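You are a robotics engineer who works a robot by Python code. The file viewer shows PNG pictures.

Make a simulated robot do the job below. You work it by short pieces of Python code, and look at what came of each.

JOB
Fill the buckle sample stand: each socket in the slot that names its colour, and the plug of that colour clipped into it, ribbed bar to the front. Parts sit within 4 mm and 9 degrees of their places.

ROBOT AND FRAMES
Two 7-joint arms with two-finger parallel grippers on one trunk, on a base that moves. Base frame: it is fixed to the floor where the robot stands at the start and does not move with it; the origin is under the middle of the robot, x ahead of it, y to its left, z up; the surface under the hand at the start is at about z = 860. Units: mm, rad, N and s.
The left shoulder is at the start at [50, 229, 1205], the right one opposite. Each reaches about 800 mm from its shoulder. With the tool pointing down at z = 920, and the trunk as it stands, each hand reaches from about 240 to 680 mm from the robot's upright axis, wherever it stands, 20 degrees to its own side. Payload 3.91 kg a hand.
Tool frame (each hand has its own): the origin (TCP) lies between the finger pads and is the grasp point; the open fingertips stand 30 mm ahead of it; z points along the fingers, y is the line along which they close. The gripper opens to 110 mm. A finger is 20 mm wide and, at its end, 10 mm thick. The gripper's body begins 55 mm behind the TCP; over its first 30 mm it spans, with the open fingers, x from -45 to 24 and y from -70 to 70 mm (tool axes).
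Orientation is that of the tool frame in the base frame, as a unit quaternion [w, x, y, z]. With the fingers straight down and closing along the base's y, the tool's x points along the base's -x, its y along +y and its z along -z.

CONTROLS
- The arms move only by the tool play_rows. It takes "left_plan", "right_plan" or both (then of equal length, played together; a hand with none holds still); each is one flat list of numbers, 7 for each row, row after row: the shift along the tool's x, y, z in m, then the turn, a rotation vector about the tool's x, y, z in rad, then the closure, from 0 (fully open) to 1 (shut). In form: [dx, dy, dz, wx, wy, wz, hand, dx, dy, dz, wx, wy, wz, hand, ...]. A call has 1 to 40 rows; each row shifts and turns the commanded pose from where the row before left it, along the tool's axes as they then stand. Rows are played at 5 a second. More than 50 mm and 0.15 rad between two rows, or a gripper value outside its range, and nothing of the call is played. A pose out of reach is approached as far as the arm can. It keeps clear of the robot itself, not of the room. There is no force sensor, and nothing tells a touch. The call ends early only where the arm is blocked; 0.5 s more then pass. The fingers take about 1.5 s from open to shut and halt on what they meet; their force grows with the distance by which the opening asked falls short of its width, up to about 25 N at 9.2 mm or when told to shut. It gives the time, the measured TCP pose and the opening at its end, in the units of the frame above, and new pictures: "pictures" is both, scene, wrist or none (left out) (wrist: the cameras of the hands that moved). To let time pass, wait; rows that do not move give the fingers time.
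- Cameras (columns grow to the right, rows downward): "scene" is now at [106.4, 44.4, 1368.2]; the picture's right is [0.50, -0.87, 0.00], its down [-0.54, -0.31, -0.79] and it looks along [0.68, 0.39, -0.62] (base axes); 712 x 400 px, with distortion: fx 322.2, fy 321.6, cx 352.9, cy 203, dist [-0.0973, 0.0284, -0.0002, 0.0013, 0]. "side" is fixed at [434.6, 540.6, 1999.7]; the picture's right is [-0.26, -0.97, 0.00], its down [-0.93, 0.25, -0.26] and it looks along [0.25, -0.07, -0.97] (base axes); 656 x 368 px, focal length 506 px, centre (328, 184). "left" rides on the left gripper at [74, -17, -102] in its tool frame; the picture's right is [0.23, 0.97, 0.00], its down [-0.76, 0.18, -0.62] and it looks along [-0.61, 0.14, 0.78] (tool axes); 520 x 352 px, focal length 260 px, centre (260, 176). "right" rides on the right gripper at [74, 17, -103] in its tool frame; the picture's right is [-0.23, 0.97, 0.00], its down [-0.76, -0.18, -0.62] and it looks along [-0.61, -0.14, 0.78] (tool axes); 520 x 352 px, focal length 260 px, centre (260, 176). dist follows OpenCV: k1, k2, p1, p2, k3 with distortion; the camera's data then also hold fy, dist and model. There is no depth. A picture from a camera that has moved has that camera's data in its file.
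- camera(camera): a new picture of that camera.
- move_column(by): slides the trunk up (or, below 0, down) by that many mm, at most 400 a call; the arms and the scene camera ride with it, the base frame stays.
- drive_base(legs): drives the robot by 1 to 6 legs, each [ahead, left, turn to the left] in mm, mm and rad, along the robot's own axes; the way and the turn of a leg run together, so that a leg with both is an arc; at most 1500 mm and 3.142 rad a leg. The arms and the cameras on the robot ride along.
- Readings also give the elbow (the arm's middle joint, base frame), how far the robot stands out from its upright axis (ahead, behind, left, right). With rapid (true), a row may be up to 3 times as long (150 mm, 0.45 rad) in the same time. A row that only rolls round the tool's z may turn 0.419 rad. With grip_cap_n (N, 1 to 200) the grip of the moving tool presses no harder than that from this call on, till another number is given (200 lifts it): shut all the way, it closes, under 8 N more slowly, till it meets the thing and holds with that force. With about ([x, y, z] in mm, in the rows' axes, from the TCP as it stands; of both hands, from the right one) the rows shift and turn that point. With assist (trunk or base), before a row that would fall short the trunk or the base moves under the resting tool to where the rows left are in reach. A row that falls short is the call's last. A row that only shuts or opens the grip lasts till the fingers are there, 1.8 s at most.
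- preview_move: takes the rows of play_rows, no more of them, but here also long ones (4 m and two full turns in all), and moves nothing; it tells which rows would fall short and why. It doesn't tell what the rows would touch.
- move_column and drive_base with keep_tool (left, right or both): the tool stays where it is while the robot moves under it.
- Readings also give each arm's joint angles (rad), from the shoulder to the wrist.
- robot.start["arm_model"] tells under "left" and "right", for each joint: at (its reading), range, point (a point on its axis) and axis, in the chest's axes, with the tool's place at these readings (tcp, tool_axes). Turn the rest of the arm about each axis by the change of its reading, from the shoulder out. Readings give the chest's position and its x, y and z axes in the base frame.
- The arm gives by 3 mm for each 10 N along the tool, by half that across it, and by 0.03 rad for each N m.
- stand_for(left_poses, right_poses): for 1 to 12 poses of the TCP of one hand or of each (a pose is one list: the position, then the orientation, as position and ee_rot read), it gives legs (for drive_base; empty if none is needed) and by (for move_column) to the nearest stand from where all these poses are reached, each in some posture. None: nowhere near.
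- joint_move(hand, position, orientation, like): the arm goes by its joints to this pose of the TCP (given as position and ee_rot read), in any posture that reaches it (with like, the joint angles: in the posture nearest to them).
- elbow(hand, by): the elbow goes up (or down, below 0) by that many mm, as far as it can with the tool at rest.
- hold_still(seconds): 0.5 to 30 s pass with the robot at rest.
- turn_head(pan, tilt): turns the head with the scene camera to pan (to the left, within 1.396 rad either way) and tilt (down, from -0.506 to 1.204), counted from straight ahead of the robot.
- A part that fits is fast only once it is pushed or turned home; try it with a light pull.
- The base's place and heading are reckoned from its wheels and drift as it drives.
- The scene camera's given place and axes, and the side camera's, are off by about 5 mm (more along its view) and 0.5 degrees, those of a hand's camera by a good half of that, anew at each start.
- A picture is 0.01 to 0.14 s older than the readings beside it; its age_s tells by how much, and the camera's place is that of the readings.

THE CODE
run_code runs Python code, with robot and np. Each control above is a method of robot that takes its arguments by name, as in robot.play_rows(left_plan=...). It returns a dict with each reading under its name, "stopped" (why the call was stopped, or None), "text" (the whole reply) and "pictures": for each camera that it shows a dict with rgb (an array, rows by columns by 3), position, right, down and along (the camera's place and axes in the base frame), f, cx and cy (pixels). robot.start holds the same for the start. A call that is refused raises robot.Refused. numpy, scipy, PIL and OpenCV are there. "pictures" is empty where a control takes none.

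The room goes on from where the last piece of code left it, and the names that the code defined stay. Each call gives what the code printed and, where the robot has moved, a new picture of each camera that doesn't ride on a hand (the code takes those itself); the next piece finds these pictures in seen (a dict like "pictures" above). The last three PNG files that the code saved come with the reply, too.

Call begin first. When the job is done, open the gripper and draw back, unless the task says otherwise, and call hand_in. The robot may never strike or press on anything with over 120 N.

Request:
begin()

```text
The code runs in /workdir/runs/start0.
time: 0.0
left_position: [320.7, 388.5, 1145.7]
left_ee_rot: [0.001, -0.001, 1.0, 0.0]
left_finger_gap: 110.1
left_joint angles: [0.187, 2.04, -0.009, 2.096, 2.065, -1.501, 0.463]
left_elbow: [43.6, 505.6, 1346.1]
right_position: [414.6, 27.5, 1167.5]
right_ee_rot: [0.001, -0.001, 1.0, -0.001]
right_finger_gap: 109.8
right_joint angles: [1.747, 0.134, -1.297, 1.508, -1.408, 1.874, -1.719]
right_elbow: [351.2, -252.9, 1265.8]
trunk travel left (down, up): [-425.0, 78.0]
robot x, y, heading: [0.1, -0.0, -0.0]
stands out: [461.0, 295.0, 578.0, 313.0]
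chest position: [-0.0, -0.1, 1204.9]
chest axes: [[1.0, 0.0, 0.0], [0.0, 1.0, 0.0], [0.0, 0.0, 1.0]]
head pan, tilt: [0.522, 0.665]
at 0 s; pictures: scene, side
```

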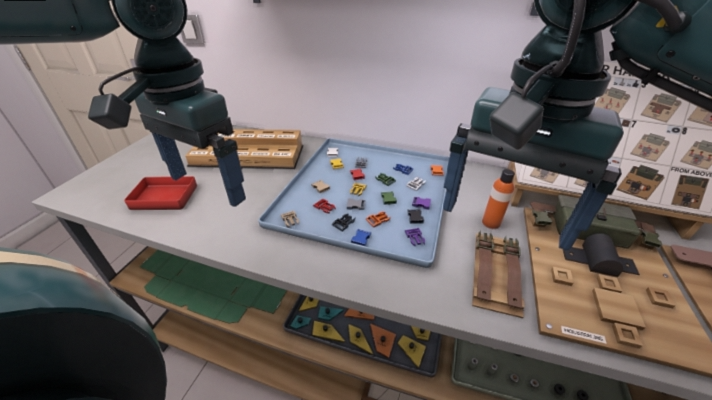

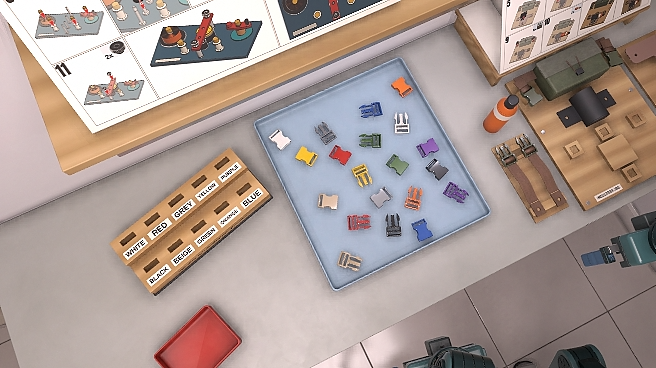

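```python
from PIL import Image
import cv2, json
print(robot.start.keys())
print(robot.start['arm_model'])
for c in ['side','left','right','scene']:
    r=robot.camera(camera=c)
    p=r['pictures'][c]
    print(c,{k:v for k,v in p.items() if k!='rgb'})
    globals()['P_'+c]=p
im=Image.fromarray(P_side['rgb']); im.crop((90,40,520,368)).resize((1720,1312),Image.LANCZOS).save('side.png')
Image.fromarray(P_left['rgb']).resize((1040,704),Image.LANCZOS).save('l.png')
Image.fromarray(P_right['rgb']).resize((1040,704),Image.LANCZOS).save('r.png')
```

```text
dict_keys(['stopped', 'text', 'time', 'left_position', 'left_ee_rot', 'left_finger_gap', 'left_joint angles', 'left_elbow', 'right_position', 'right_ee_rot', 'right_finger_gap', 'right_joint angles', 'right_elbow', 'trunk travel left (down, up)', 'robot x, y, heading', 'stands out', 'chest position', 'chest axes', 'head pan, tilt', 'pictures', 'arm_model'])
{'left': {'at': [0.1871, 2.04064, -0.0096, 2.09614, 2.06455, -1.50029, 0.46251], 'range': [[-1.15192, 2.96706], [-0.40143, 2.56563], [-2.56563, 2.56563], [0.03491, 2.51327], [-2.86234, 2.86234], [-2.00713, 2.00713], [-3.00197, 3.00197]], 'point': [[50.0, 164.6, 0.0], [50.0, 229.0, 0.0], [42.2, 311.9, 41.4], [43.6, 505.5, 141.5], [137.8, 478.4, 144.3], [320.1, 387.9, 130.1], [320.2, 388.0, 75.1]], 'axis': [[0.0, -1.0, 0.0], [0.9826, 0.0, 0.1859], [0.0842, -0.8916, -0.4449], [0.1564, 0.4527, -0.8778], [-0.8936, 0.4434, 0.0695], [-0.4446, -0.8957, -0.0012], [-0.0015, -0.0006, 1.0]], 'slides': [False, False, False, False, False, False, False], 'tcp': [320.4, 388.0, -59.9], 'tool_axes': [[-1.0, -0.0017, -0.0015], [-0.0017, 1.0, 0.0006], [0.0015, 0.0006, -1.0]]}, 'right': {'at': [1.74777, 0.13422, -1.29748, 1.50814, -1.40778, 1.87431, -1.7188], 'range': [[-1.15192, 2.96706], [-0.40143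, 2.56563], [-2.56563, 2.56563], [0.03491, 2.51327], [-2.86234, 2.86234], [-2.00713, 2.00713], [-3.00197, 3.00197]], 'point': [[50.0, -164.6, 0.0], [50.0, -229.0, 0.0], [140.7, -241.4, 16.2], [354.0, -251.4, 59.9], [386.8, -164.7, 91.7], [415.5, 27.9, 152.6], [415.5, 27.9, 97.6]], 'axis': [[0.0, -1.0, 0.0], [0.1761, 0.0, -0.9844], [0.9755, -0.1339, 0.1745], [-0.2051, -0.2674, 0.9415], [0.1404, 0.944, 0.2987], [-0.9891, 0.1474, -0.0011], [0.0011, -0.0003, -1.0]], 'slides': [False, False, False, False, False, False, False], 'tcp': [415.7, 27.9, -37.4], 'tool_axes': [[-1.0, 0.0, -0.0011], [0.0, 1.0, -0.0003], [0.0011, -0.0003, -1.0]]}}
side {'position': array([ 434.6,  540.6, 1999.7]), 'right': array([-0.2552, -0.9669,  0.    ]), 'down': array([-0.9344,  0.2466, -0.2572]), 'along': array([ 0.2487, -0.0656, -0.9664]), 'f': 505.5, 'cx': 328.0, 'cy': 184.0, 'age_s': 0.039}
left {'position': array([ 245.7,  371.4, 1247.3]), 'right': array([-0.2291,  0.9734,  0.001 ]), 'down': array([0.761 , 0.1785, 0.6236]), 'along': array([ 0.6069,  0.1436, -0.7817]), 'f': 259.7, 'cx': 260.0, 'cy': 176.0, 'age_s': 0.041}
right {'position': array([ 341.1,   46.8, 1269.1]), 'right': array([ 0.2282,  0.9736, -0.0011]), 'down': array([ 0.7612, -0.1777,  0.6237]), 'along': array([ 0.6071, -0.1432, -0.7817]), 'f': 259.7, 'cx': 260.0, 'cy': 176.0, 'age_s': 0.026}
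scene {'position': array([ 106.4,   44.4, 1368.2]), 'right': array([ 0.499 , -0.8666,  0.    ]), 'down': array([-0.5351, -0.3081, -0.7866]), 'along': array([ 0.6817,  0.3925, -0.6175]), 'f': 322.2, 'cx': 352.9, 'cy': 203.0, 'fy': 321.6, 'dist': array([-0.0973,  0.0284, -0.0002,  0.0013,  0.    ]), 'model': 'radial', 'age_s': 0.049}
at 0 s; pictures: side.png, l.png, r.png
```

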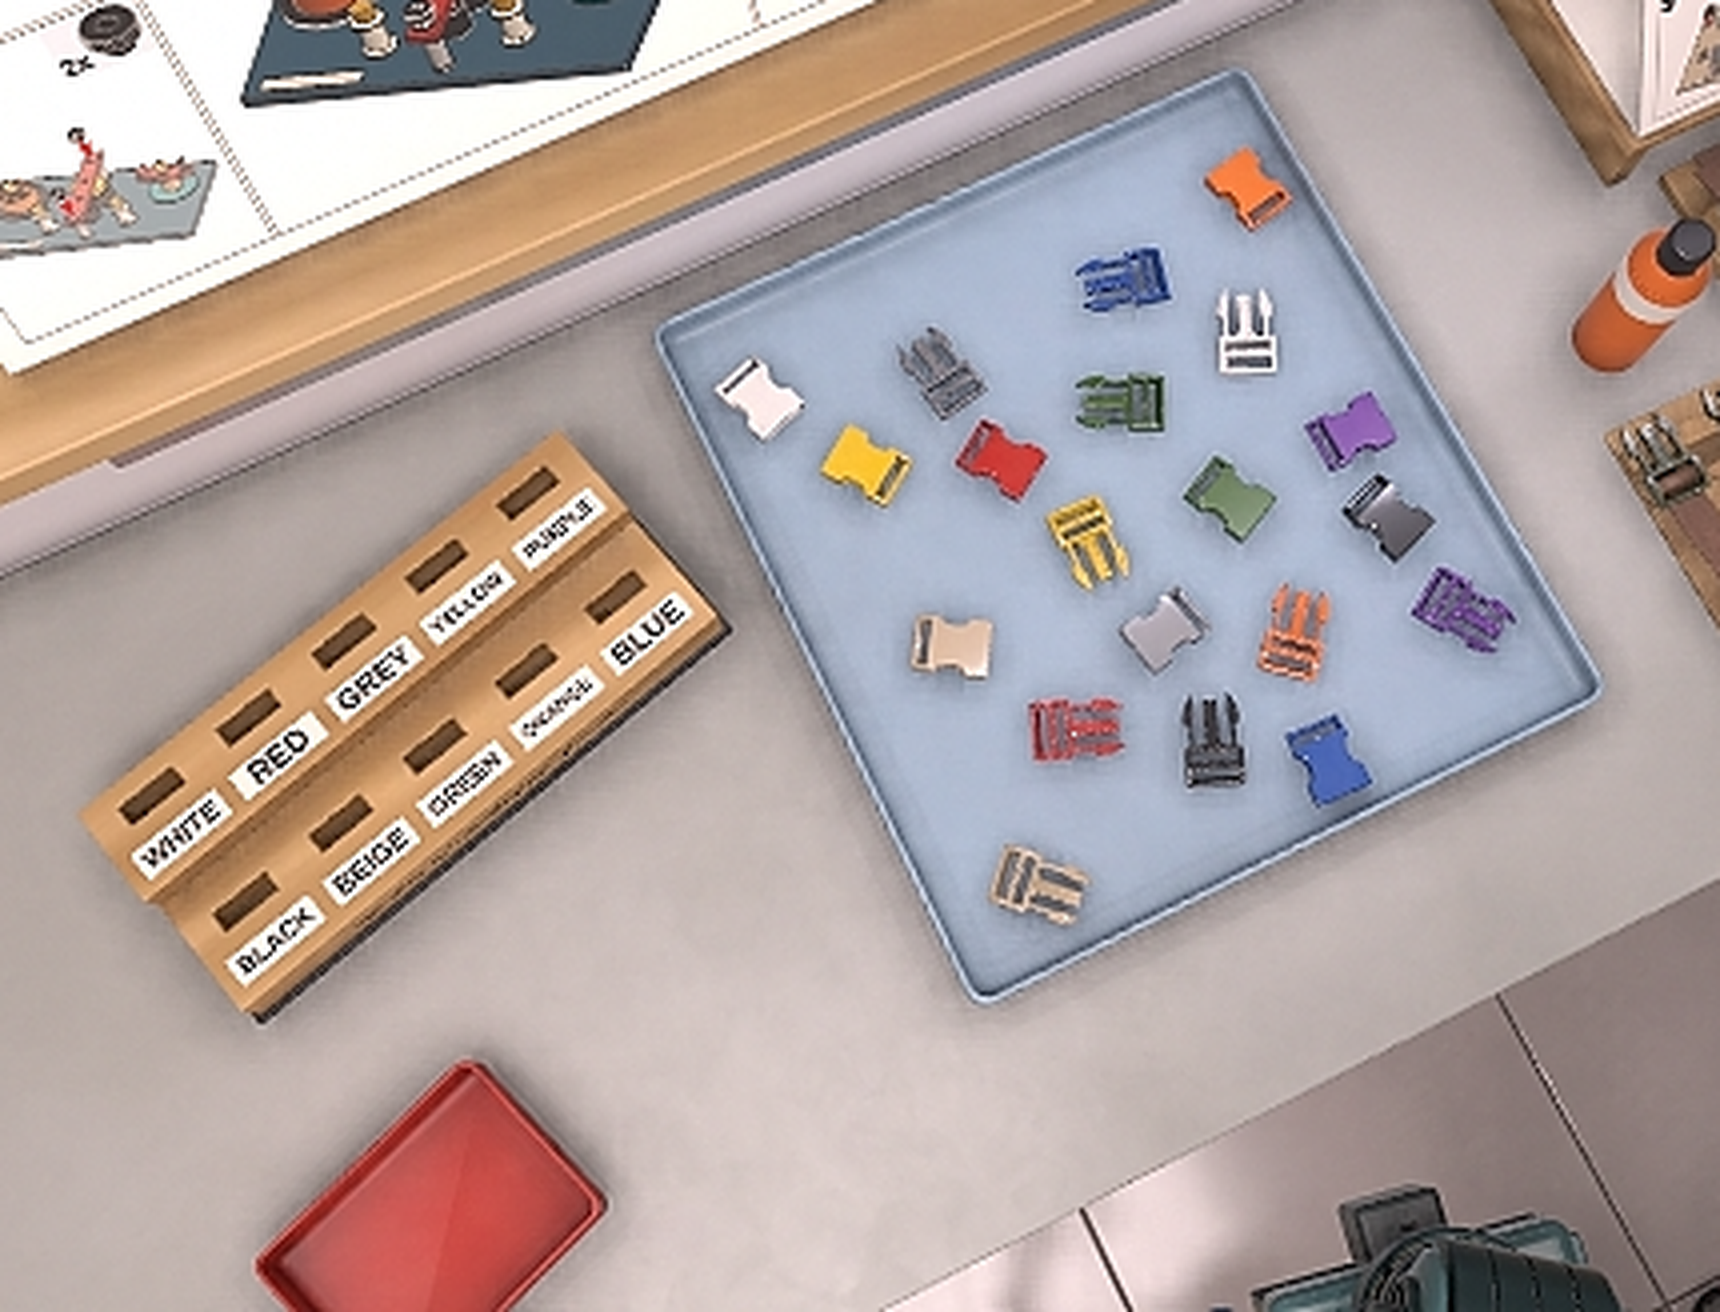

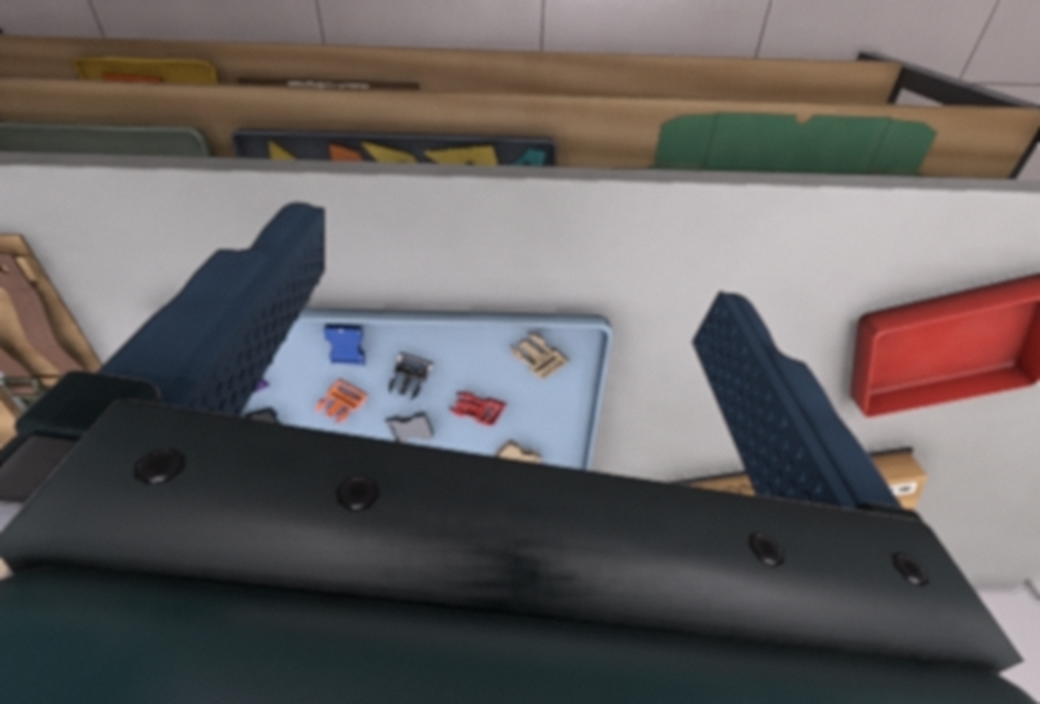

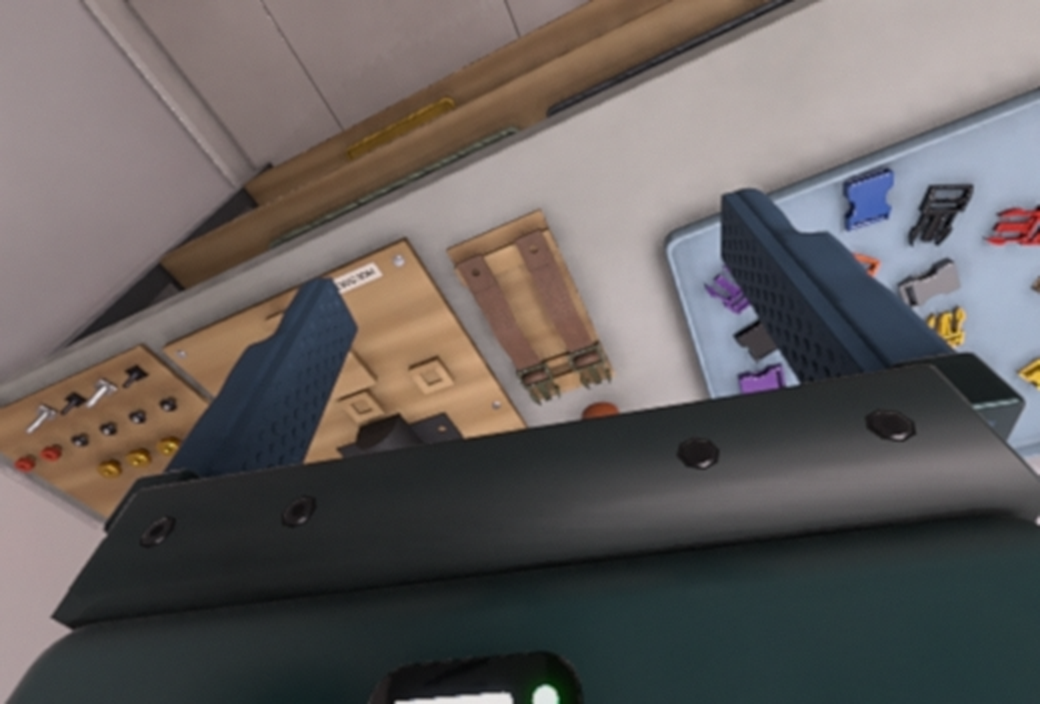

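```python
import time
from scipy.spatial.transform import Rotation as Rot
def ray(p,u,v):
    if 'dist' in p:
        K=np.array([[p['f'],0,p['cx']],[0,p['fy'],p['cy']],[0,0,1]])
        x,y=cv2.undistortPoints(np.array([[[u,v]]],float),K,np.array(p['dist']))[0,0]
    else:
        x=(u-p['cx'])/p['f'];y=(v-p['cy'])/p['f']
    return np.array(p['along'])+x*np.array(p['right'])+y*np.array(p['down'])
def hit(p,u,v,z):
    d=ray(p,u,v);o=np.array(p['position']);return o+d*(z-o[2])/d[2]
def S(x,y,z=866): return hit(P_side,90+x/4,40+y/4,z)
parts={'s_white':(760,398),'s_yellow':(866,465),'s_red':(1002,460),'s_orange':(1248,188),'s_purple':(1352,432),'s_green':(1230,497),'s_black':(1388,517),'s_grey':(1164,630),'s_beige':(952,647),'s_blue':(1328,760),
'p_grey':(942,372),'p_blue':(1123,280),'p_white':(1248,332),'p_green':(1120,402),'p_yellow':(1088,543),'p_orange':(1294,633),'p_purple':(1464,610),'p_red':(1076,729),'p_black':(1213,740),'p_beige':(1040,884)}
for k,v in parts.items(): print(k,S(*v).round())
print('tray',[S(*v,875).round() for v in [(655,330),(1240,65),(1605,695),(982,1005)]])
print('edge',[S(*v,860).round() for v in [(880,1310),(1720,880)]])
print('back',[S(*v,860).round() for v in [(0,580),(1290,5)]])
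print('slots',[S(*v,910).round() for v in [(152,795),(527,493)]],[S(*v,890).round() for v in [(246,901),(614,596)]])
print('redtray',[S(*v,880).round() for v in [(470,1060),(608,1205),(255,1265)]])
print('bottle',S(1610,345,860))
print(robot.start['text'])
Image.fromarray(P_scene['rgb']).resize((1780,1000),Image.LANCZOS).save('sc.png')
```

```text
s_white [861. 546. 866.]
s_yellow [805. 495. 866.]
s_red [787. 417. 866.]
s_orange [918. 226. 866.]
s_purple [751. 212. 866.]
s_green [731. 294. 866.]
s_black [696. 208. 866.]
s_grey [664. 354. 866.]
s_beige [686. 474. 866.]
s_blue [568. 285. 866.]
p_grey [850. 437. 866.]
p_blue [879. 317. 866.]
p_white [827. 253. 866.]
p_green [804. 340. 866.]
p_yellow [725. 382. 866.]
p_orange [643. 282. 866.]
p_purple [631. 183. 866.]
p_red [621. 418. 866.]
p_black [595. 345. 866.]
p_beige [542. 462. 866.]
tray [array([916., 596., 875.]), array([994., 209., 875.]), array([562., 124., 875.]), array([486., 510., 875.])]
edge [array([347., 603., 860.]), array([447.,  92., 860.])]
back [array([ 867., 1000.,  860.]), array([1034.,  162.,  860.])]
slots [array([707., 917., 910.]), array([823., 686., 910.])] [array([641., 884., 890.]), array([758., 653., 890.])]
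redtray [array([528., 784., 880.]), array([436., 729., 880.]), array([454., 914., 880.])]
bottle [765.92410963  43.83417843 860.        ]
time: 0.0
left_position: [320.7, 388.5, 1145.7]
left_ee_rot: [0.001, -0.001, 1.0, 0.0]
left_finger_gap: 110.1
left_joint angles: [0.187, 2.04, -0.009, 2.096, 2.065, -1.501, 0.463]
left_elbow: [43.6, 505.6, 1346.1]
right_position: [414.6, 27.5, 1167.5]
right_ee_rot: [0.001, -0.001, 1.0, -0.001]
right_finger_gap: 109.8
right_joint angles: [1.747, 0.134, -1.297, 1.508, -1.408, 1.874, -1.719]
right_elbow: [351.2, -252.9, 1265.8]
trunk travel left (down, up): [-425.0, 78.0]
robot x, y, heading: [0.1, -0.0, -0.0]
stands out: [461.0, 295.0, 578.0, 313.0]
chest position: [-0.0, -0.1, 1204.9]
chest axes: [[1.0, 0.0, 0.0], [0.0, 1.0, 0.0], [0.0, 0.0, 1.0]]
head pan, tilt: [0.522, 0.665]
at 0 s; pictures: sc.png
```

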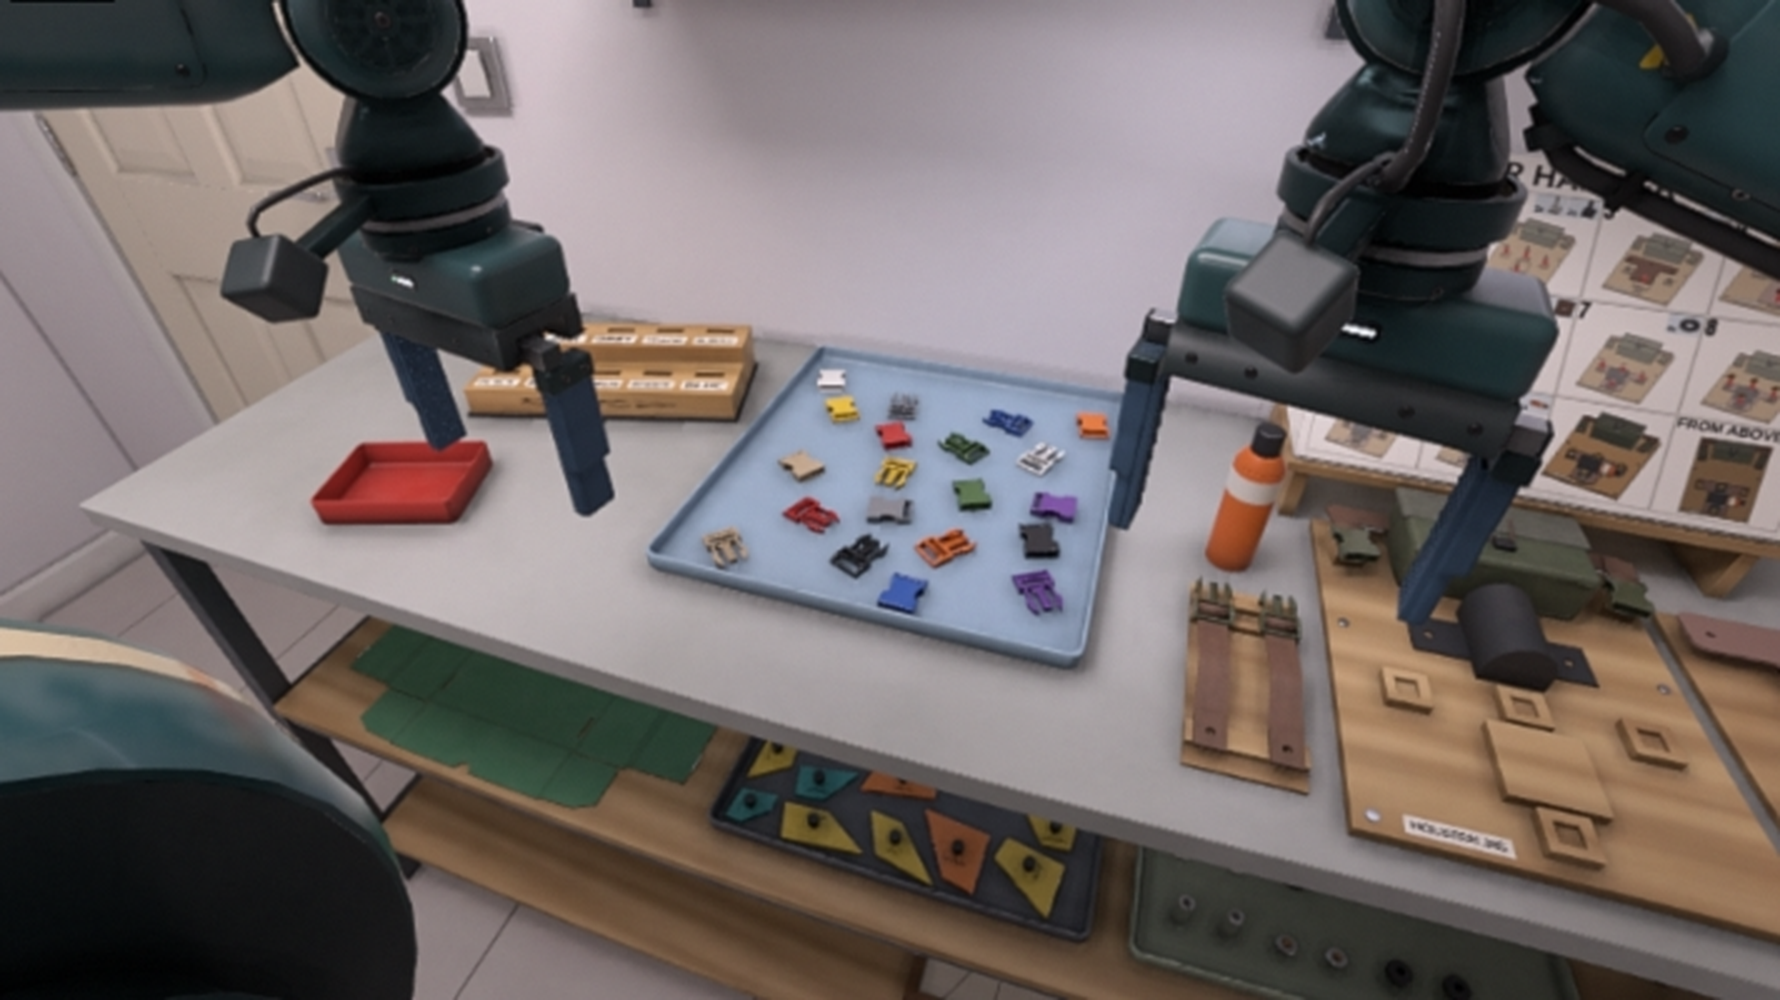

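```python
ims=[]
for pan,tilt in [(0.0,1.2),(0.9,1.0),(0.5,0.0),(1.3,0.5)]:
    r=robot.turn_head(pan=pan,tilt=tilt); p=r['pictures']['scene']; ims.append(p)
    print(p['position'],p['along'])
Image.fromarray(np.vstack([np.hstack([ims[0]['rgb'],ims[1]['rgb']]),np.hstack([ims[2]['rgb'],ims[3]['rgb']])])).save('a.png')
```

```text
[ 8.6400e+01 -1.0000e-01  1.3282e+03] [ 3.622e-01 -4.000e-04 -9.321e-01]
[  73.7   55.9 1341. ] [ 0.3353  0.4218 -0.8424]
[ 111.4   44.8 1431.4] [8.778e-01 4.791e-01 4.000e-04]
[  54.5   90.6 1383.5] [ 0.2357  0.8459 -0.4785]
at 6 s; pictures: scene, side, a.png
```

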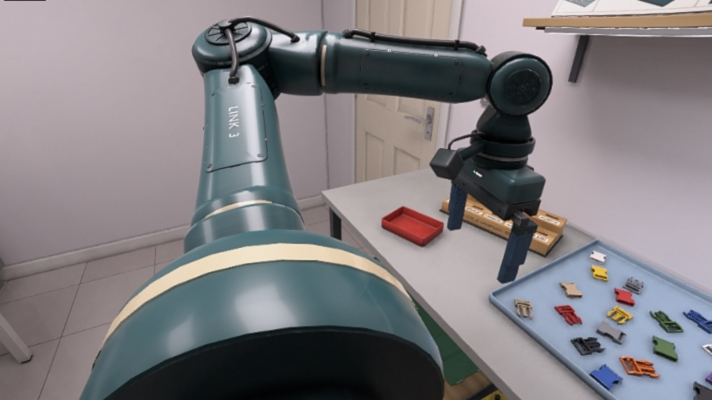

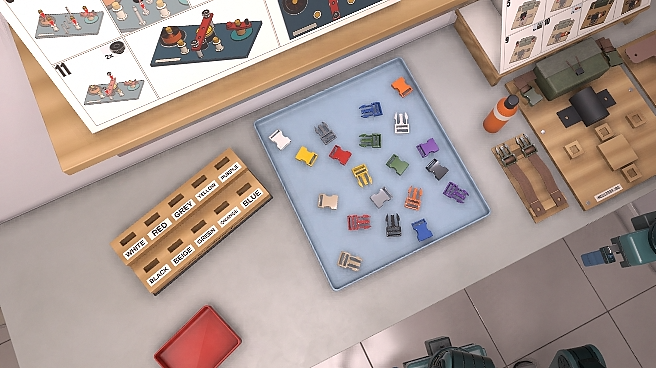

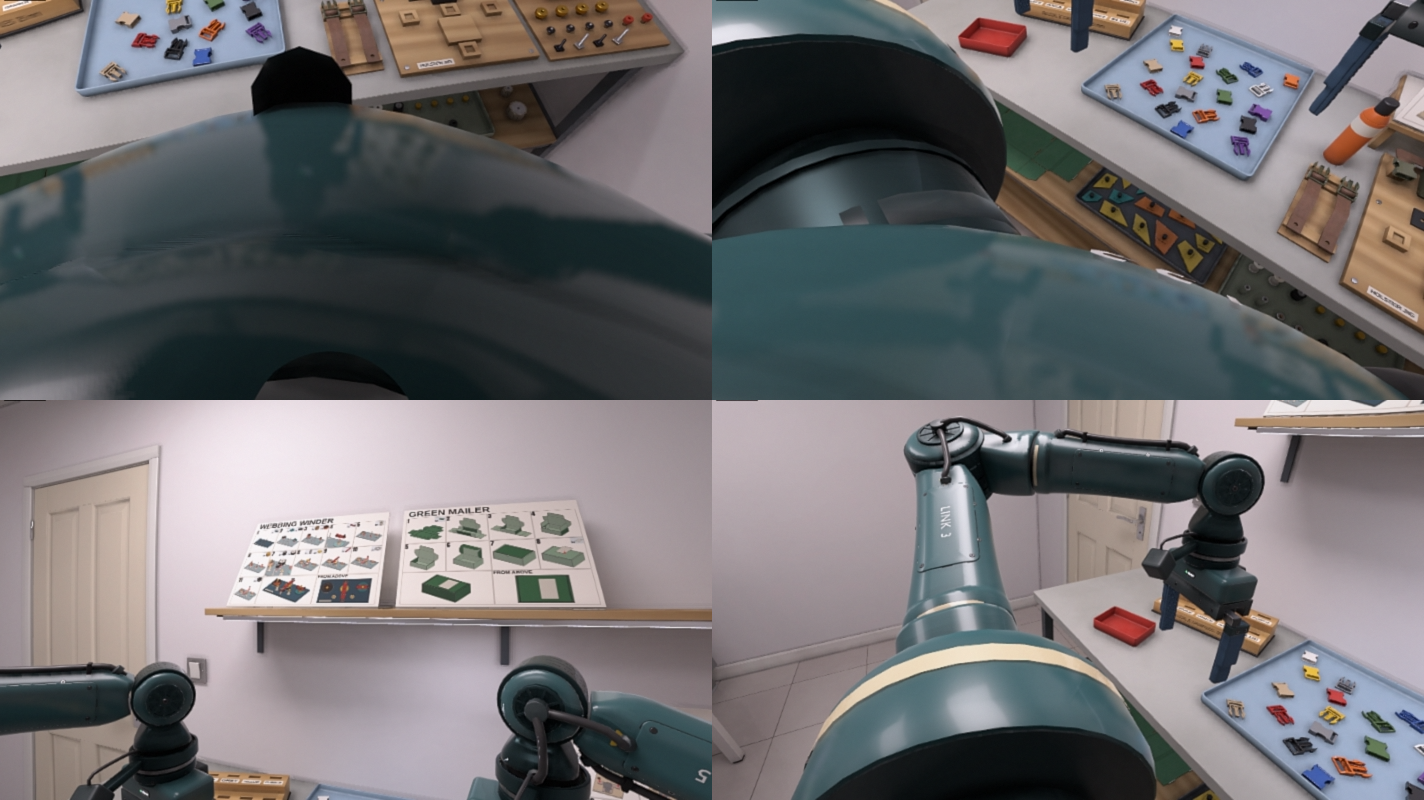

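```python
lib = r'''
import numpy as np, cv2, time
from PIL import Image, ImageDraw
from scipy.spatial.transform import Rotation as Rot
np.set_printoptions(precision=3,suppress=True,linewidth=160)
def q2R(q): return Rot.from_quat([q[1],q[2],q[3],q[0]]).as_matrix()
def R2q(R):
    q=Rot.from_matrix(R).as_quat(); return [float(q[3]),float(q[0]),float(q[1]),float(q[2])]
def rv(v): return Rot.from_rotvec(np.array(v,float)).as_matrix()
def Rz(a): return rv([0,0,a])
def Ry(a): return rv([0,a,0])
def Rx(a): return rv([a,0,0])
def logR(R): return Rot.from_matrix(R).as_rotvec()
RDOWN=np.diag([-1.,1,-1])
def upd(r):
    for k,v in r.items():
        if k not in('pictures',): ST[k]=v
    return r
def meas(h): return np.array(ST[h+'_position'],float), q2R(ST[h+'_ee_rot'])
def sync(h=None):
    for hh in ([h] if h else ['left','right']):
        CMD[hh]=meas(hh)
def mkrows(p0,R0,p1,R1,g,smm=35,srad=0.14,n=None):
    w=logR(R0.T@R1); d=np.array(p1,float)-p0
    if n is None: n=max(1,int(np.ceil(max(np.linalg.norm(d)/smm,np.linalg.norm(w)/srad))))
    rows=[];R=R0.copy()
    for i in range(n):
        rows.append(list(R.T@d/n/1000)+list(w/n)+[g]); R=R@rv(w/n)
    return rows
def play(h,rows,**kw):
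    r=None
    for i in range(0,len(rows),40):
        rr=rows[i:i+40]
        r=upd(robot.play_rows(**{h+'_plan':[float(x) for row in rr for x in row]},**kw))
        p,R=CMD[h]
        for row in rr:
            p=p+R@np.array(row[:3])*1000; R=R@rv(row[3:6])
        CMD[h]=(p,R); GR[h]=rr[-1][6]
        if r['stopped']:
            print('STOPPED',r['stopped']); sync(h); return r
    return r
def pathrows(h,wps,g=None,smm=35,srad=0.14):
    p,R=CMD[h]; rows=[]
    if g is None: g=GR[h]
    for wp in wps:
        p1=np.array(wp[0],float) if wp[0] is not None else p
        R1=wp[1] if wp[1] is not None else R
        rows+=mkrows(p,R,p1,R1,g,wp[2] if len(wp)>2 else smm,srad); p,R=p1,R1
    return rows
def path(h,wps,g=None,smm=35,srad=0.14,**kw):
    return play(h,pathrows(h,wps,g,smm,srad),**kw)
def move(h,p=None,R=None,g=None,smm=35,srad=0.14,**kw):
    return path(h,[(p,R)],g,smm,srad,**kw)
def err(h):
    p,R=meas(h); pc,Rc=CMD[h]
    return p-pc, logR(R@Rc.T)
def grip(h,g,**kw):
    return play(h,[[0,0,0,0,0,0,g]],**kw)
def gap2g(mm): return float(np.clip(1-mm/110.,0,1))
def cam(c):
    r=robot.camera(camera=c); upd({k:v for k,v in r.items() if k!='text'}); p=r['pictures'][c]
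    if c in('left','right'): p['tcp']=meas(c)
    return p
def big(p,s=2,box=None,rot=False):
    im=Image.fromarray(p['rgb'] if isinstance(p,dict) else p)
    if box: im=im.crop(box)
    im=im.resize((int(im.width*s),int(im.height*s)),Image.BICUBIC)
    return im.rotate(180) if rot else im
def sheet(ims,cols=2):
    w=max(i.width for i in ims);hh=max(i.height for i in ims);rows=(len(ims)+cols-1)//cols
    o=Image.new('RGB',(w*cols,hh*rows))
    for k,i in enumerate(ims): o.paste(i,((k%cols)*w,(k//cols)*hh))
    return o
'''
open('lib.py','w').write(lib)
ST={};CMD={};GR={'left':0,'right':0}
exec(lib)
upd(robot.turn_head(pan=0.3,tilt=0.7)); sync()
p,R=CMD['left']
r=move('left',p,Ry(0.75)@RDOWN)
print(r['text']); print(err('left'))
P=cam('left'); big(P).save('a.png')
print(robot.stand_for(left_poses=[[861,546,895,0,0,1,0],[918,226,895,0,0,1,0]]))
```

```text
time: 9.6
left_position: [321.5, 388.4, 1145.0]
left_ee_rot: [-0.367, 0.0, 0.93, 0.0]
left_finger_gap: 110.1
left_joint angles: [-0.513, 2.346, 0.246, 1.67, 2.435, -1.906, 0.26]
left_elbow: [172.8, 447.9, 1387.8]
right_position: [414.4, 27.6, 1167.6]
right_ee_rot: [0.001, -0.001, 1.0, -0.001]
right_finger_gap: 109.8
right_joint angles: [1.749, 0.134, -1.297, 1.508, -1.408, 1.874, -1.719]
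right_elbow: [351.2, -252.9, 1265.8]
left joints allow a turn about the tool's z of: [3.316, -2.793]
trunk travel left (down, up): [-425.0, 78.0]
robot x, y, heading: [0.1, -0.0, -0.0]
stands out: [505.0, 295.0, 516.0, 313.0]
chest position: [-0.2, -0.0, 1204.9]
chest axes: [[1.0, 0.0, 0.0002], [0.0, 1.0, -0.0001], [-0.0002, 0.0001, 1.0]]
head pan, tilt: [0.3, 0.698]
(array([ 0.8,  0. , -0.7]), array([ 0.   ,  0.002, -0.   ]))
{'stopped': None, 'text': 'legs: None\nby: None', 'legs': None, 'by': None, 'pictures': {}}
at 10 s; pictures: scene, side, a.png
```

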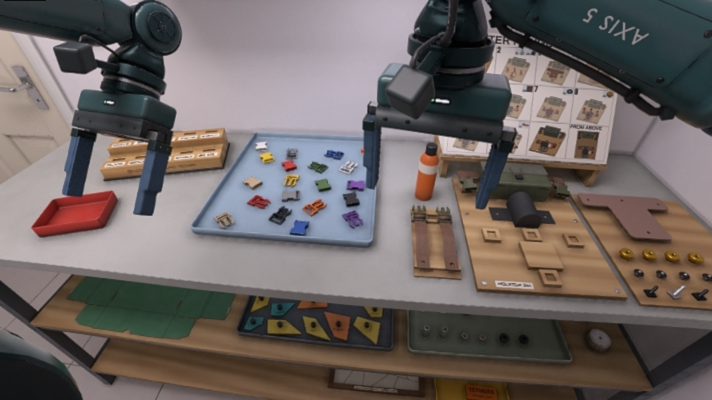

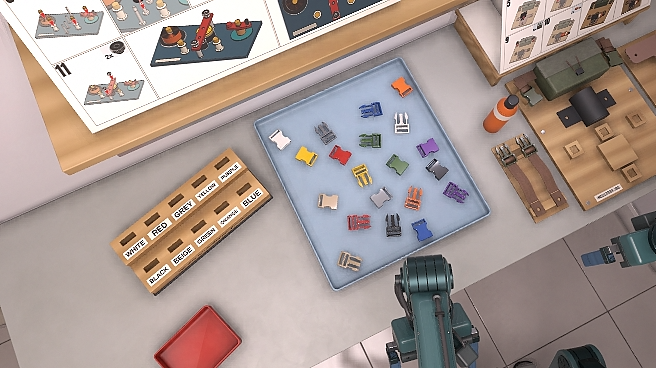

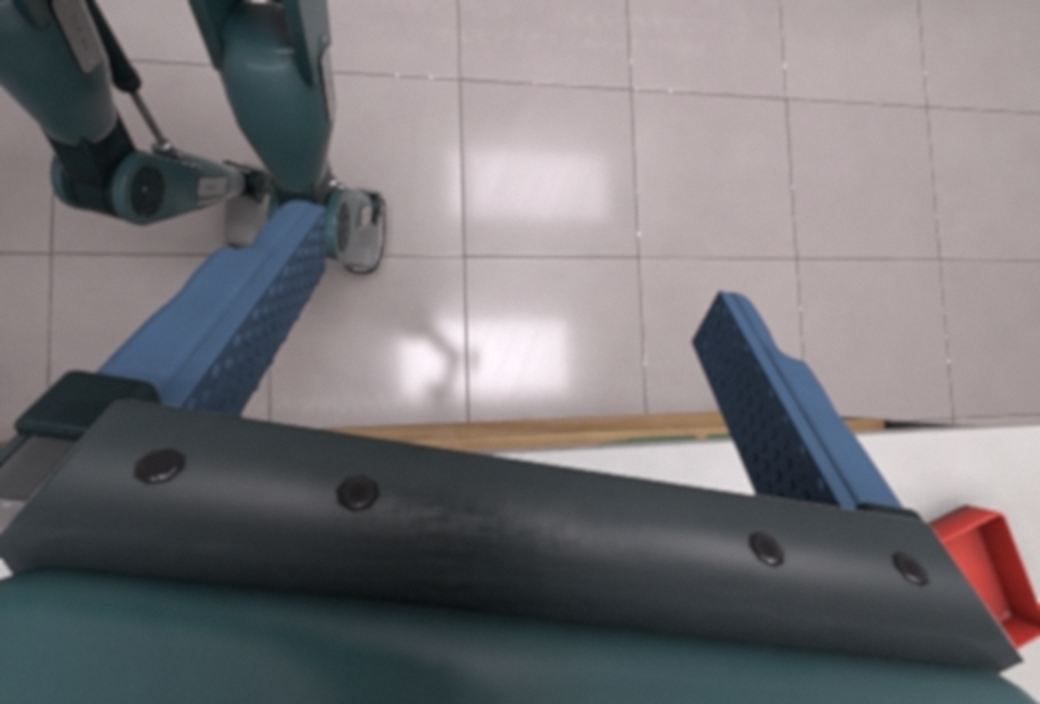

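```python
print('toe',hit(P,181,136,0),'heel',hit(P,182,95,0))
o=P['position']
for uv in [(70,111),(55,108),(10,40)]:
    d=ray(P,*uv)
    for y in(-60,-110): print(uv,y,o+d*(y-o[1])/d[1])
print('shelf',hit(P,300,208,250),hit(P,300,208,550), 'edge',hit(P,300,224,860))
lib2=r'''
AM=robot.start['arm_model']
def fk(h,q,full=False):
    m=AM[h]; R=np.eye(3); t=np.zeros(3); pts=[];axs=[]
    for i in range(7):
        a=np.array(m['axis'][i]);a=a/np.linalg.norm(a); c=np.array(m['point'][i])
        pts.append(R@c+t); axs.append(R@a)
        Ri=rv(a*(q[i]-m['at'][i])); t=R@(c-Ri@c)+t; R=R@Ri
    p=R@np.array(m['tcp'])+t; Rt=R@np.array(m['tool_axes']).T
    return (p,Rt,np.array(pts),np.array(axs)) if full else (p,Rt)
def chest(): return np.array(ST['chest position'],float), np.array(ST['chest axes'],float).T
def ik(h,p,R,q0,ch=None,it=60,marg=0.05):
    c,C=ch if ch else chest()
    p=C.T@(np.array(p)-c); R=C.T@R
    rg=np.array(AM[h]['range']); lo=rg[:,0]+marg; hi=rg[:,1]-marg; q=np.clip(np.array(q0,float),lo,hi)
    for k in range(it):
        pp,RR,pts,axs=fk(h,q,True)
        e=np.r_[(p-pp)/300,logR(R@RR.T)]
        if np.linalg.norm(e)<2e-3: return q,True
        J=np.vstack([np.cross(axs,pp-pts).T/300,axs.T])
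        free=np.ones(7,bool)
        for _ in range(3):
            Jf=J*free; dq=Jf.T@np.linalg.solve(Jf@Jf.T+0.003*np.eye(6),e)
            bad=((q<=lo+1e-6)&(dq<0))|((q>=hi-1e-6)&(dq>0))
            if not bad.any(): break
            free&=~bad
        s=np.abs(dq).max()
        if s>0.4: dq*=0.4/s
        q=np.clip(q+dq,lo,hi)
    return q,False
'''
open('lib2.py','w').write(lib2); exec(lib2)
c,C=chest(); p,R=fk('left',ST['left_joint angles']); print(C@p+c, ST['left_position'], logR(C@R@meas('left')[1].T))
print(move('left',None,RDOWN)['text'])
for pose in [[861,546,895,0,0,1,0],[918,226,895,0,0,1,0],[707,917,950,0,0,1,0]]:
    print(robot.stand_for(left_poses=[pose])['text'])
```

```text
toe [ 98.183 145.393   0.   ] heel [-99.855 112.589   0.   ]
(70, 111) -60 [185.463 -60.    511.165]
(70, 111) -110 [ 167.88  -110.     423.189]
(55, 108) -60 [197.437 -60.    571.618]
(55, 108) -110 [ 181.241 -110.     490.647]
(10, 40) -60 [120.313 -60.    736.024]
(10, 40) -110 [  95.181 -110.     674.103]
shelf [341.589 701.132 250.   ] [340.299 604.22  550.   ] edge [364.452 508.119 860.   ]
[ 321.332  388.1   1145.239] [321.5, 388.4, 1145.0] [-0.002  0.     0.003]
time: 11.2
left_position: [321.0, 387.5, 1144.5]
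left_ee_rot: [0.002, -0.001, 1.0, 0.0]
left_finger_gap: 110.1
left_joint angles: [0.187, 2.026, -0.005, 2.1, 2.053, -1.506, 0.468]
left_elbow: [44.5, 507.8, 1343.0]
right_position: [414.7, 27.4, 1167.4]
right_ee_rot: [0.0, -0.001, 1.0, -0.001]
right_finger_gap: 109.8
right_joint angles: [1.747, 0.134, -1.299, 1.51, -1.408, 1.873, -1.719]
right_elbow: [354.4, -251.6, 1263.5]
left joints allow a turn about the tool's z of: [3.491, -2.793]
trunk travel left (down, up): [-425.0, 78.0]
robot x, y, heading: [0.1, -0.0, -0.0]
stands out: [461.0, 295.0, 580.0, 313.0]
chest position: [-0.4, -0.8, 1204.7]
chest axes: [[1.0, -0.0001, -0.0001], [0.0001, 1.0, 0.0], [0.0001, 0.0, 1.0]]
head pan, tilt: [0.3, 0.698]
legs: [[75.0, 450.0, 0.0], [0.0, 0.0, -1.047]]
by: -100.0
legs: [[150.0, 75.0, 0.0], [0.0, 0.0, -1.047]]
by: -100.0
legs: [[0.0, 750.0, 0.0], [0.0, 0.0, -1.047]]
by: 0.0
at 11 s; pictures: scene, side
```

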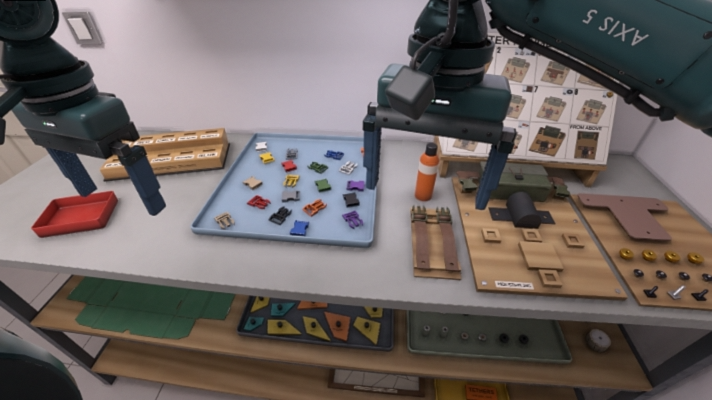

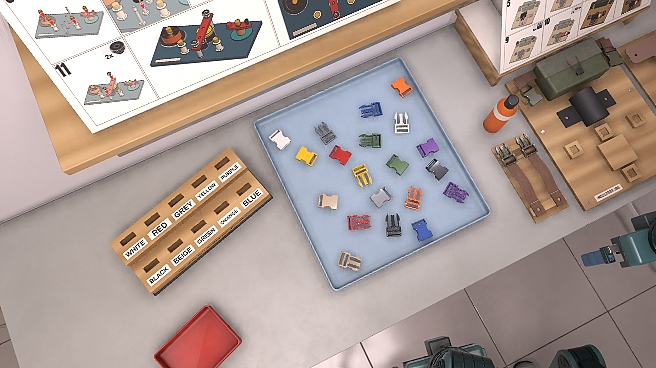

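```python
r=upd(robot.drive_base(legs=[[0,0,0.193],[0,330,0],[180,0,0]])); sync(); print(r['text'])
```

```text
time: 16.8
left_position: [340.5, 789.6, 1145.2]
left_ee_rot: [0.0, -0.104, 0.995, 0.001]
left_finger_gap: 110.1
left_joint angles: [0.188, 2.026, -0.005, 2.096, 2.054, -1.51, 0.466]
left_elbow: [46.9, 852.1, 1342.6]
right_position: [507.7, 456.3, 1167.6]
right_ee_rot: [0.0, -0.103, 0.995, -0.001]
right_finger_gap: 109.8
right_joint angles: [1.747, 0.134, -1.299, 1.51, -1.408, 1.873, -1.719]
right_elbow: [505.8, 168.8, 1265.6]
trunk travel left (down, up): [-426.0, 77.0]
robot x, y, heading: [108.0, 342.7, 0.208]
stands out: [461.0, 295.0, 580.0, 313.0]
chest position: [106.3, 344.1, 1206.8]
chest axes: [[0.9789, 0.2043, -0.0003], [-0.2043, 0.9789, 0.0], [0.0003, 0.0001, 1.0]]
head pan, tilt: [0.3, 0.698]
at 17 s; pictures: scene, side
```

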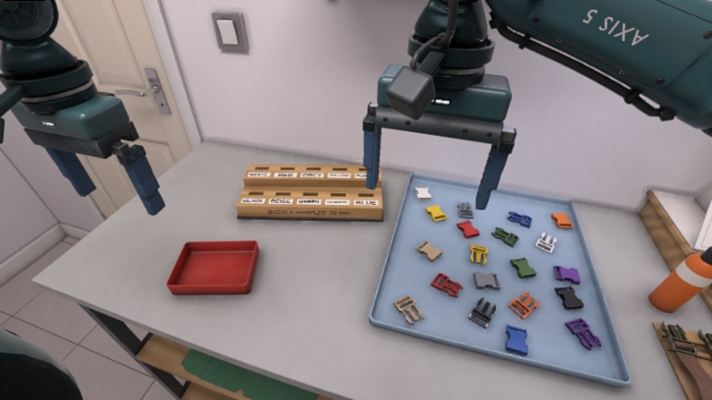

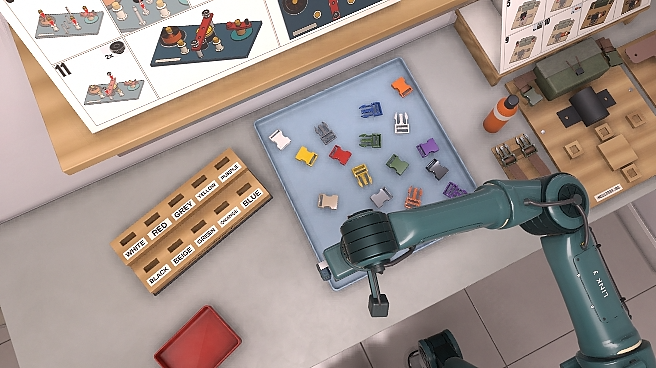

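```python
TH=0.2
def yawR(a): return Rz(a)@RDOWN
r=path('right',[([560,330,1050],yawR(TH)),([600,385,925],yawR(TH))])
print(r['text'],err('right'))
P=cam('right'); big(P,3,rot=True).save('a.png')
```

```text
time: 19.4
left_position: [340.6, 789.6, 1145.3]
left_ee_rot: [0.0, -0.104, 0.995, 0.001]
left_finger_gap: 110.1
left_joint angles: [0.188, 2.028, -0.005, 2.096, 2.056, -1.511, 0.466]
left_elbow: [46.9, 852.1, 1342.6]
right_position: [599.9, 384.1, 923.9]
right_ee_rot: [0.0, -0.099, 0.995, 0.0]
right_finger_gap: 109.8
right_joint angles: [1.426, 0.36, -1.655, 1.463, -1.691, 1.424, -2.018]
right_elbow: [507.3, 102.3, 1158.9]
right joints allow a turn about the tool's z of: [5.061, -0.873]
trunk travel left (down, up): [-426.0, 77.0]
robot x, y, heading: [108.4, 342.8, 0.208]
stands out: [537.0, 295.0, 580.0, 382.0]
chest position: [107.2, 344.2, 1204.6]
chest axes: [[0.9789, 0.2043, 0.0001], [-0.2043, 0.9789, 0.0], [-0.0001, 0.0, 1.0]]
head pan, tilt: [0.3, 0.698] (array([-0.1, -0.9, -1.1]), array([ 0.   ,  0.   , -0.002]))
at 19 s; pictures: scene, side, a.png
```

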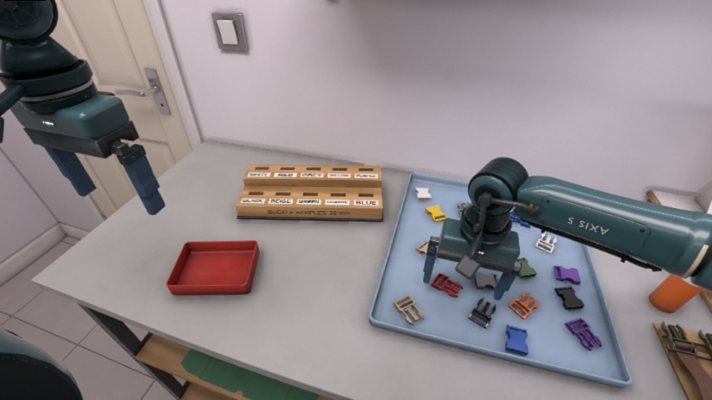

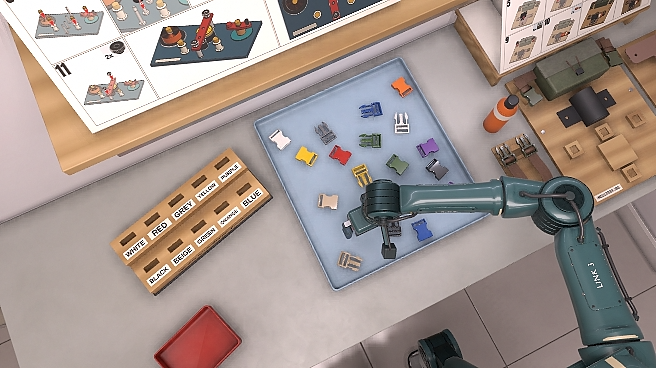

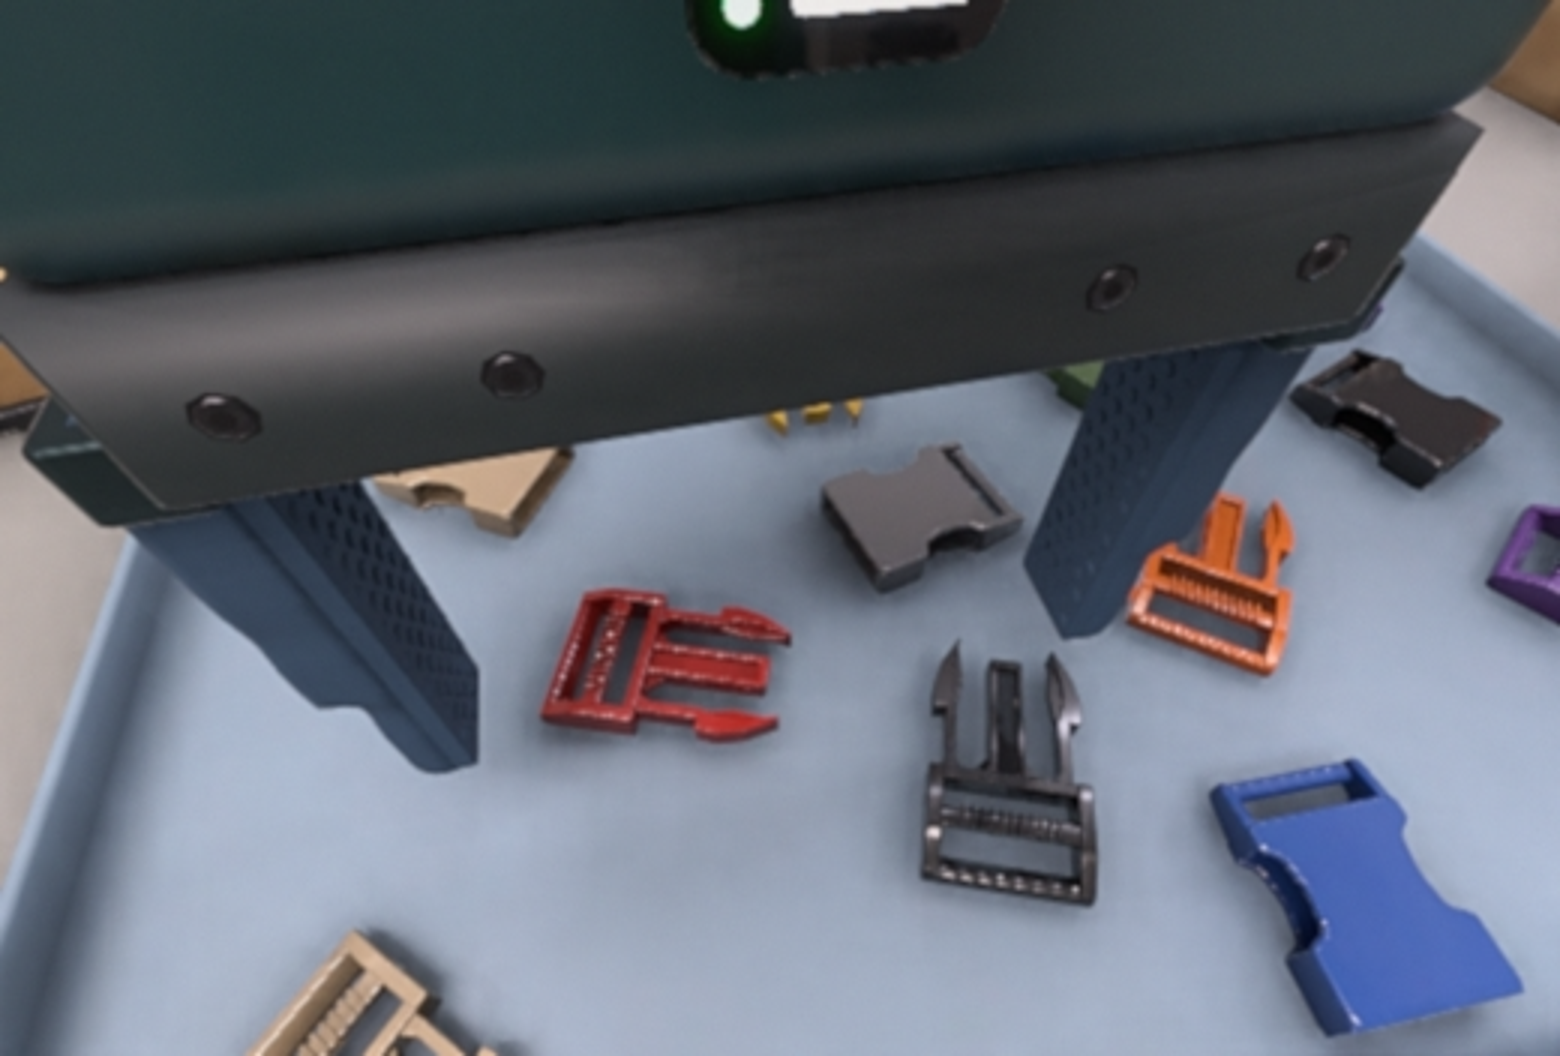

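```python
lib3=r'''
def proj(p,X):
    d=np.array(X,float)-np.array(p['position']); z=d@np.array(p['along'])
    x=d@np.array(p['right'])/z; y=d@np.array(p['down'])/z
    if 'dist' in p:
        k=p['dist']; r2=x*x+y*y; f=1+k[0]*r2+k[1]*r2*r2
        x,y=x*f+2*k[2]*x*y+k[3]*(r2+2*x*x), y*f+k[2]*(r2+2*y*y)+2*k[3]*x*y
        return np.stack([p['cx']+p['f']*x,p['cy']+p['fy']*y],-1)
    return np.stack([p['cx']+p['f']*x,p['cy']+p['f']*y],-1)
def crop_at(p,X,w=60,s=5,rot=True):
    u,v=proj(p,X); u=int(round(u));v=int(round(v))
    return big(p,s,(u-w,v-w,u+w,v+w),rot)
'''
open('lib3.py','w').write(lib3); exec(lib3)
PP={k:S(*v) for k,v in parts.items()}
ims=[];SC={}
for k in ['p_red','p_beige','p_black','p_orange','p_purple','p_yellow']:
    X=PP[k]; t=X+Rz(TH)@np.array([15,0,0]); t[2]=918
    r=move('right',t,yawR(TH)); P=cam('right'); SC[k]=P
    ims.append(crop_at(P,X,55,5)); print(k,err('right'))
sheet(ims,3).save('a.png')
```

```text
p_red (array([ 0.508, -0.113, -0.4  ]), array([ 0.002,  0.002, -0.002]))
p_beige (array([0.6  , 0.271, 0.2  ]), array([ 0.   , -0.002, -0.002]))
p_black (array([ 0.466,  0.402, -0.8  ]), array([ 0.004, -0.002,  0.   ]))
p_orange (array([0.848, 0.633, 1.   ]), array([ 0.002, -0.002, -0.002]))
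p_purple (array([-1.136,  1.329, -1.1  ]), array([ 0.004, -0.002,  0.   ]))
p_yellow (array([1.728, 1.879, 2.   ]), array([-0.   ,  0.002,  0.   ]))
at 26 s; pictures: scene, side, a.png
```

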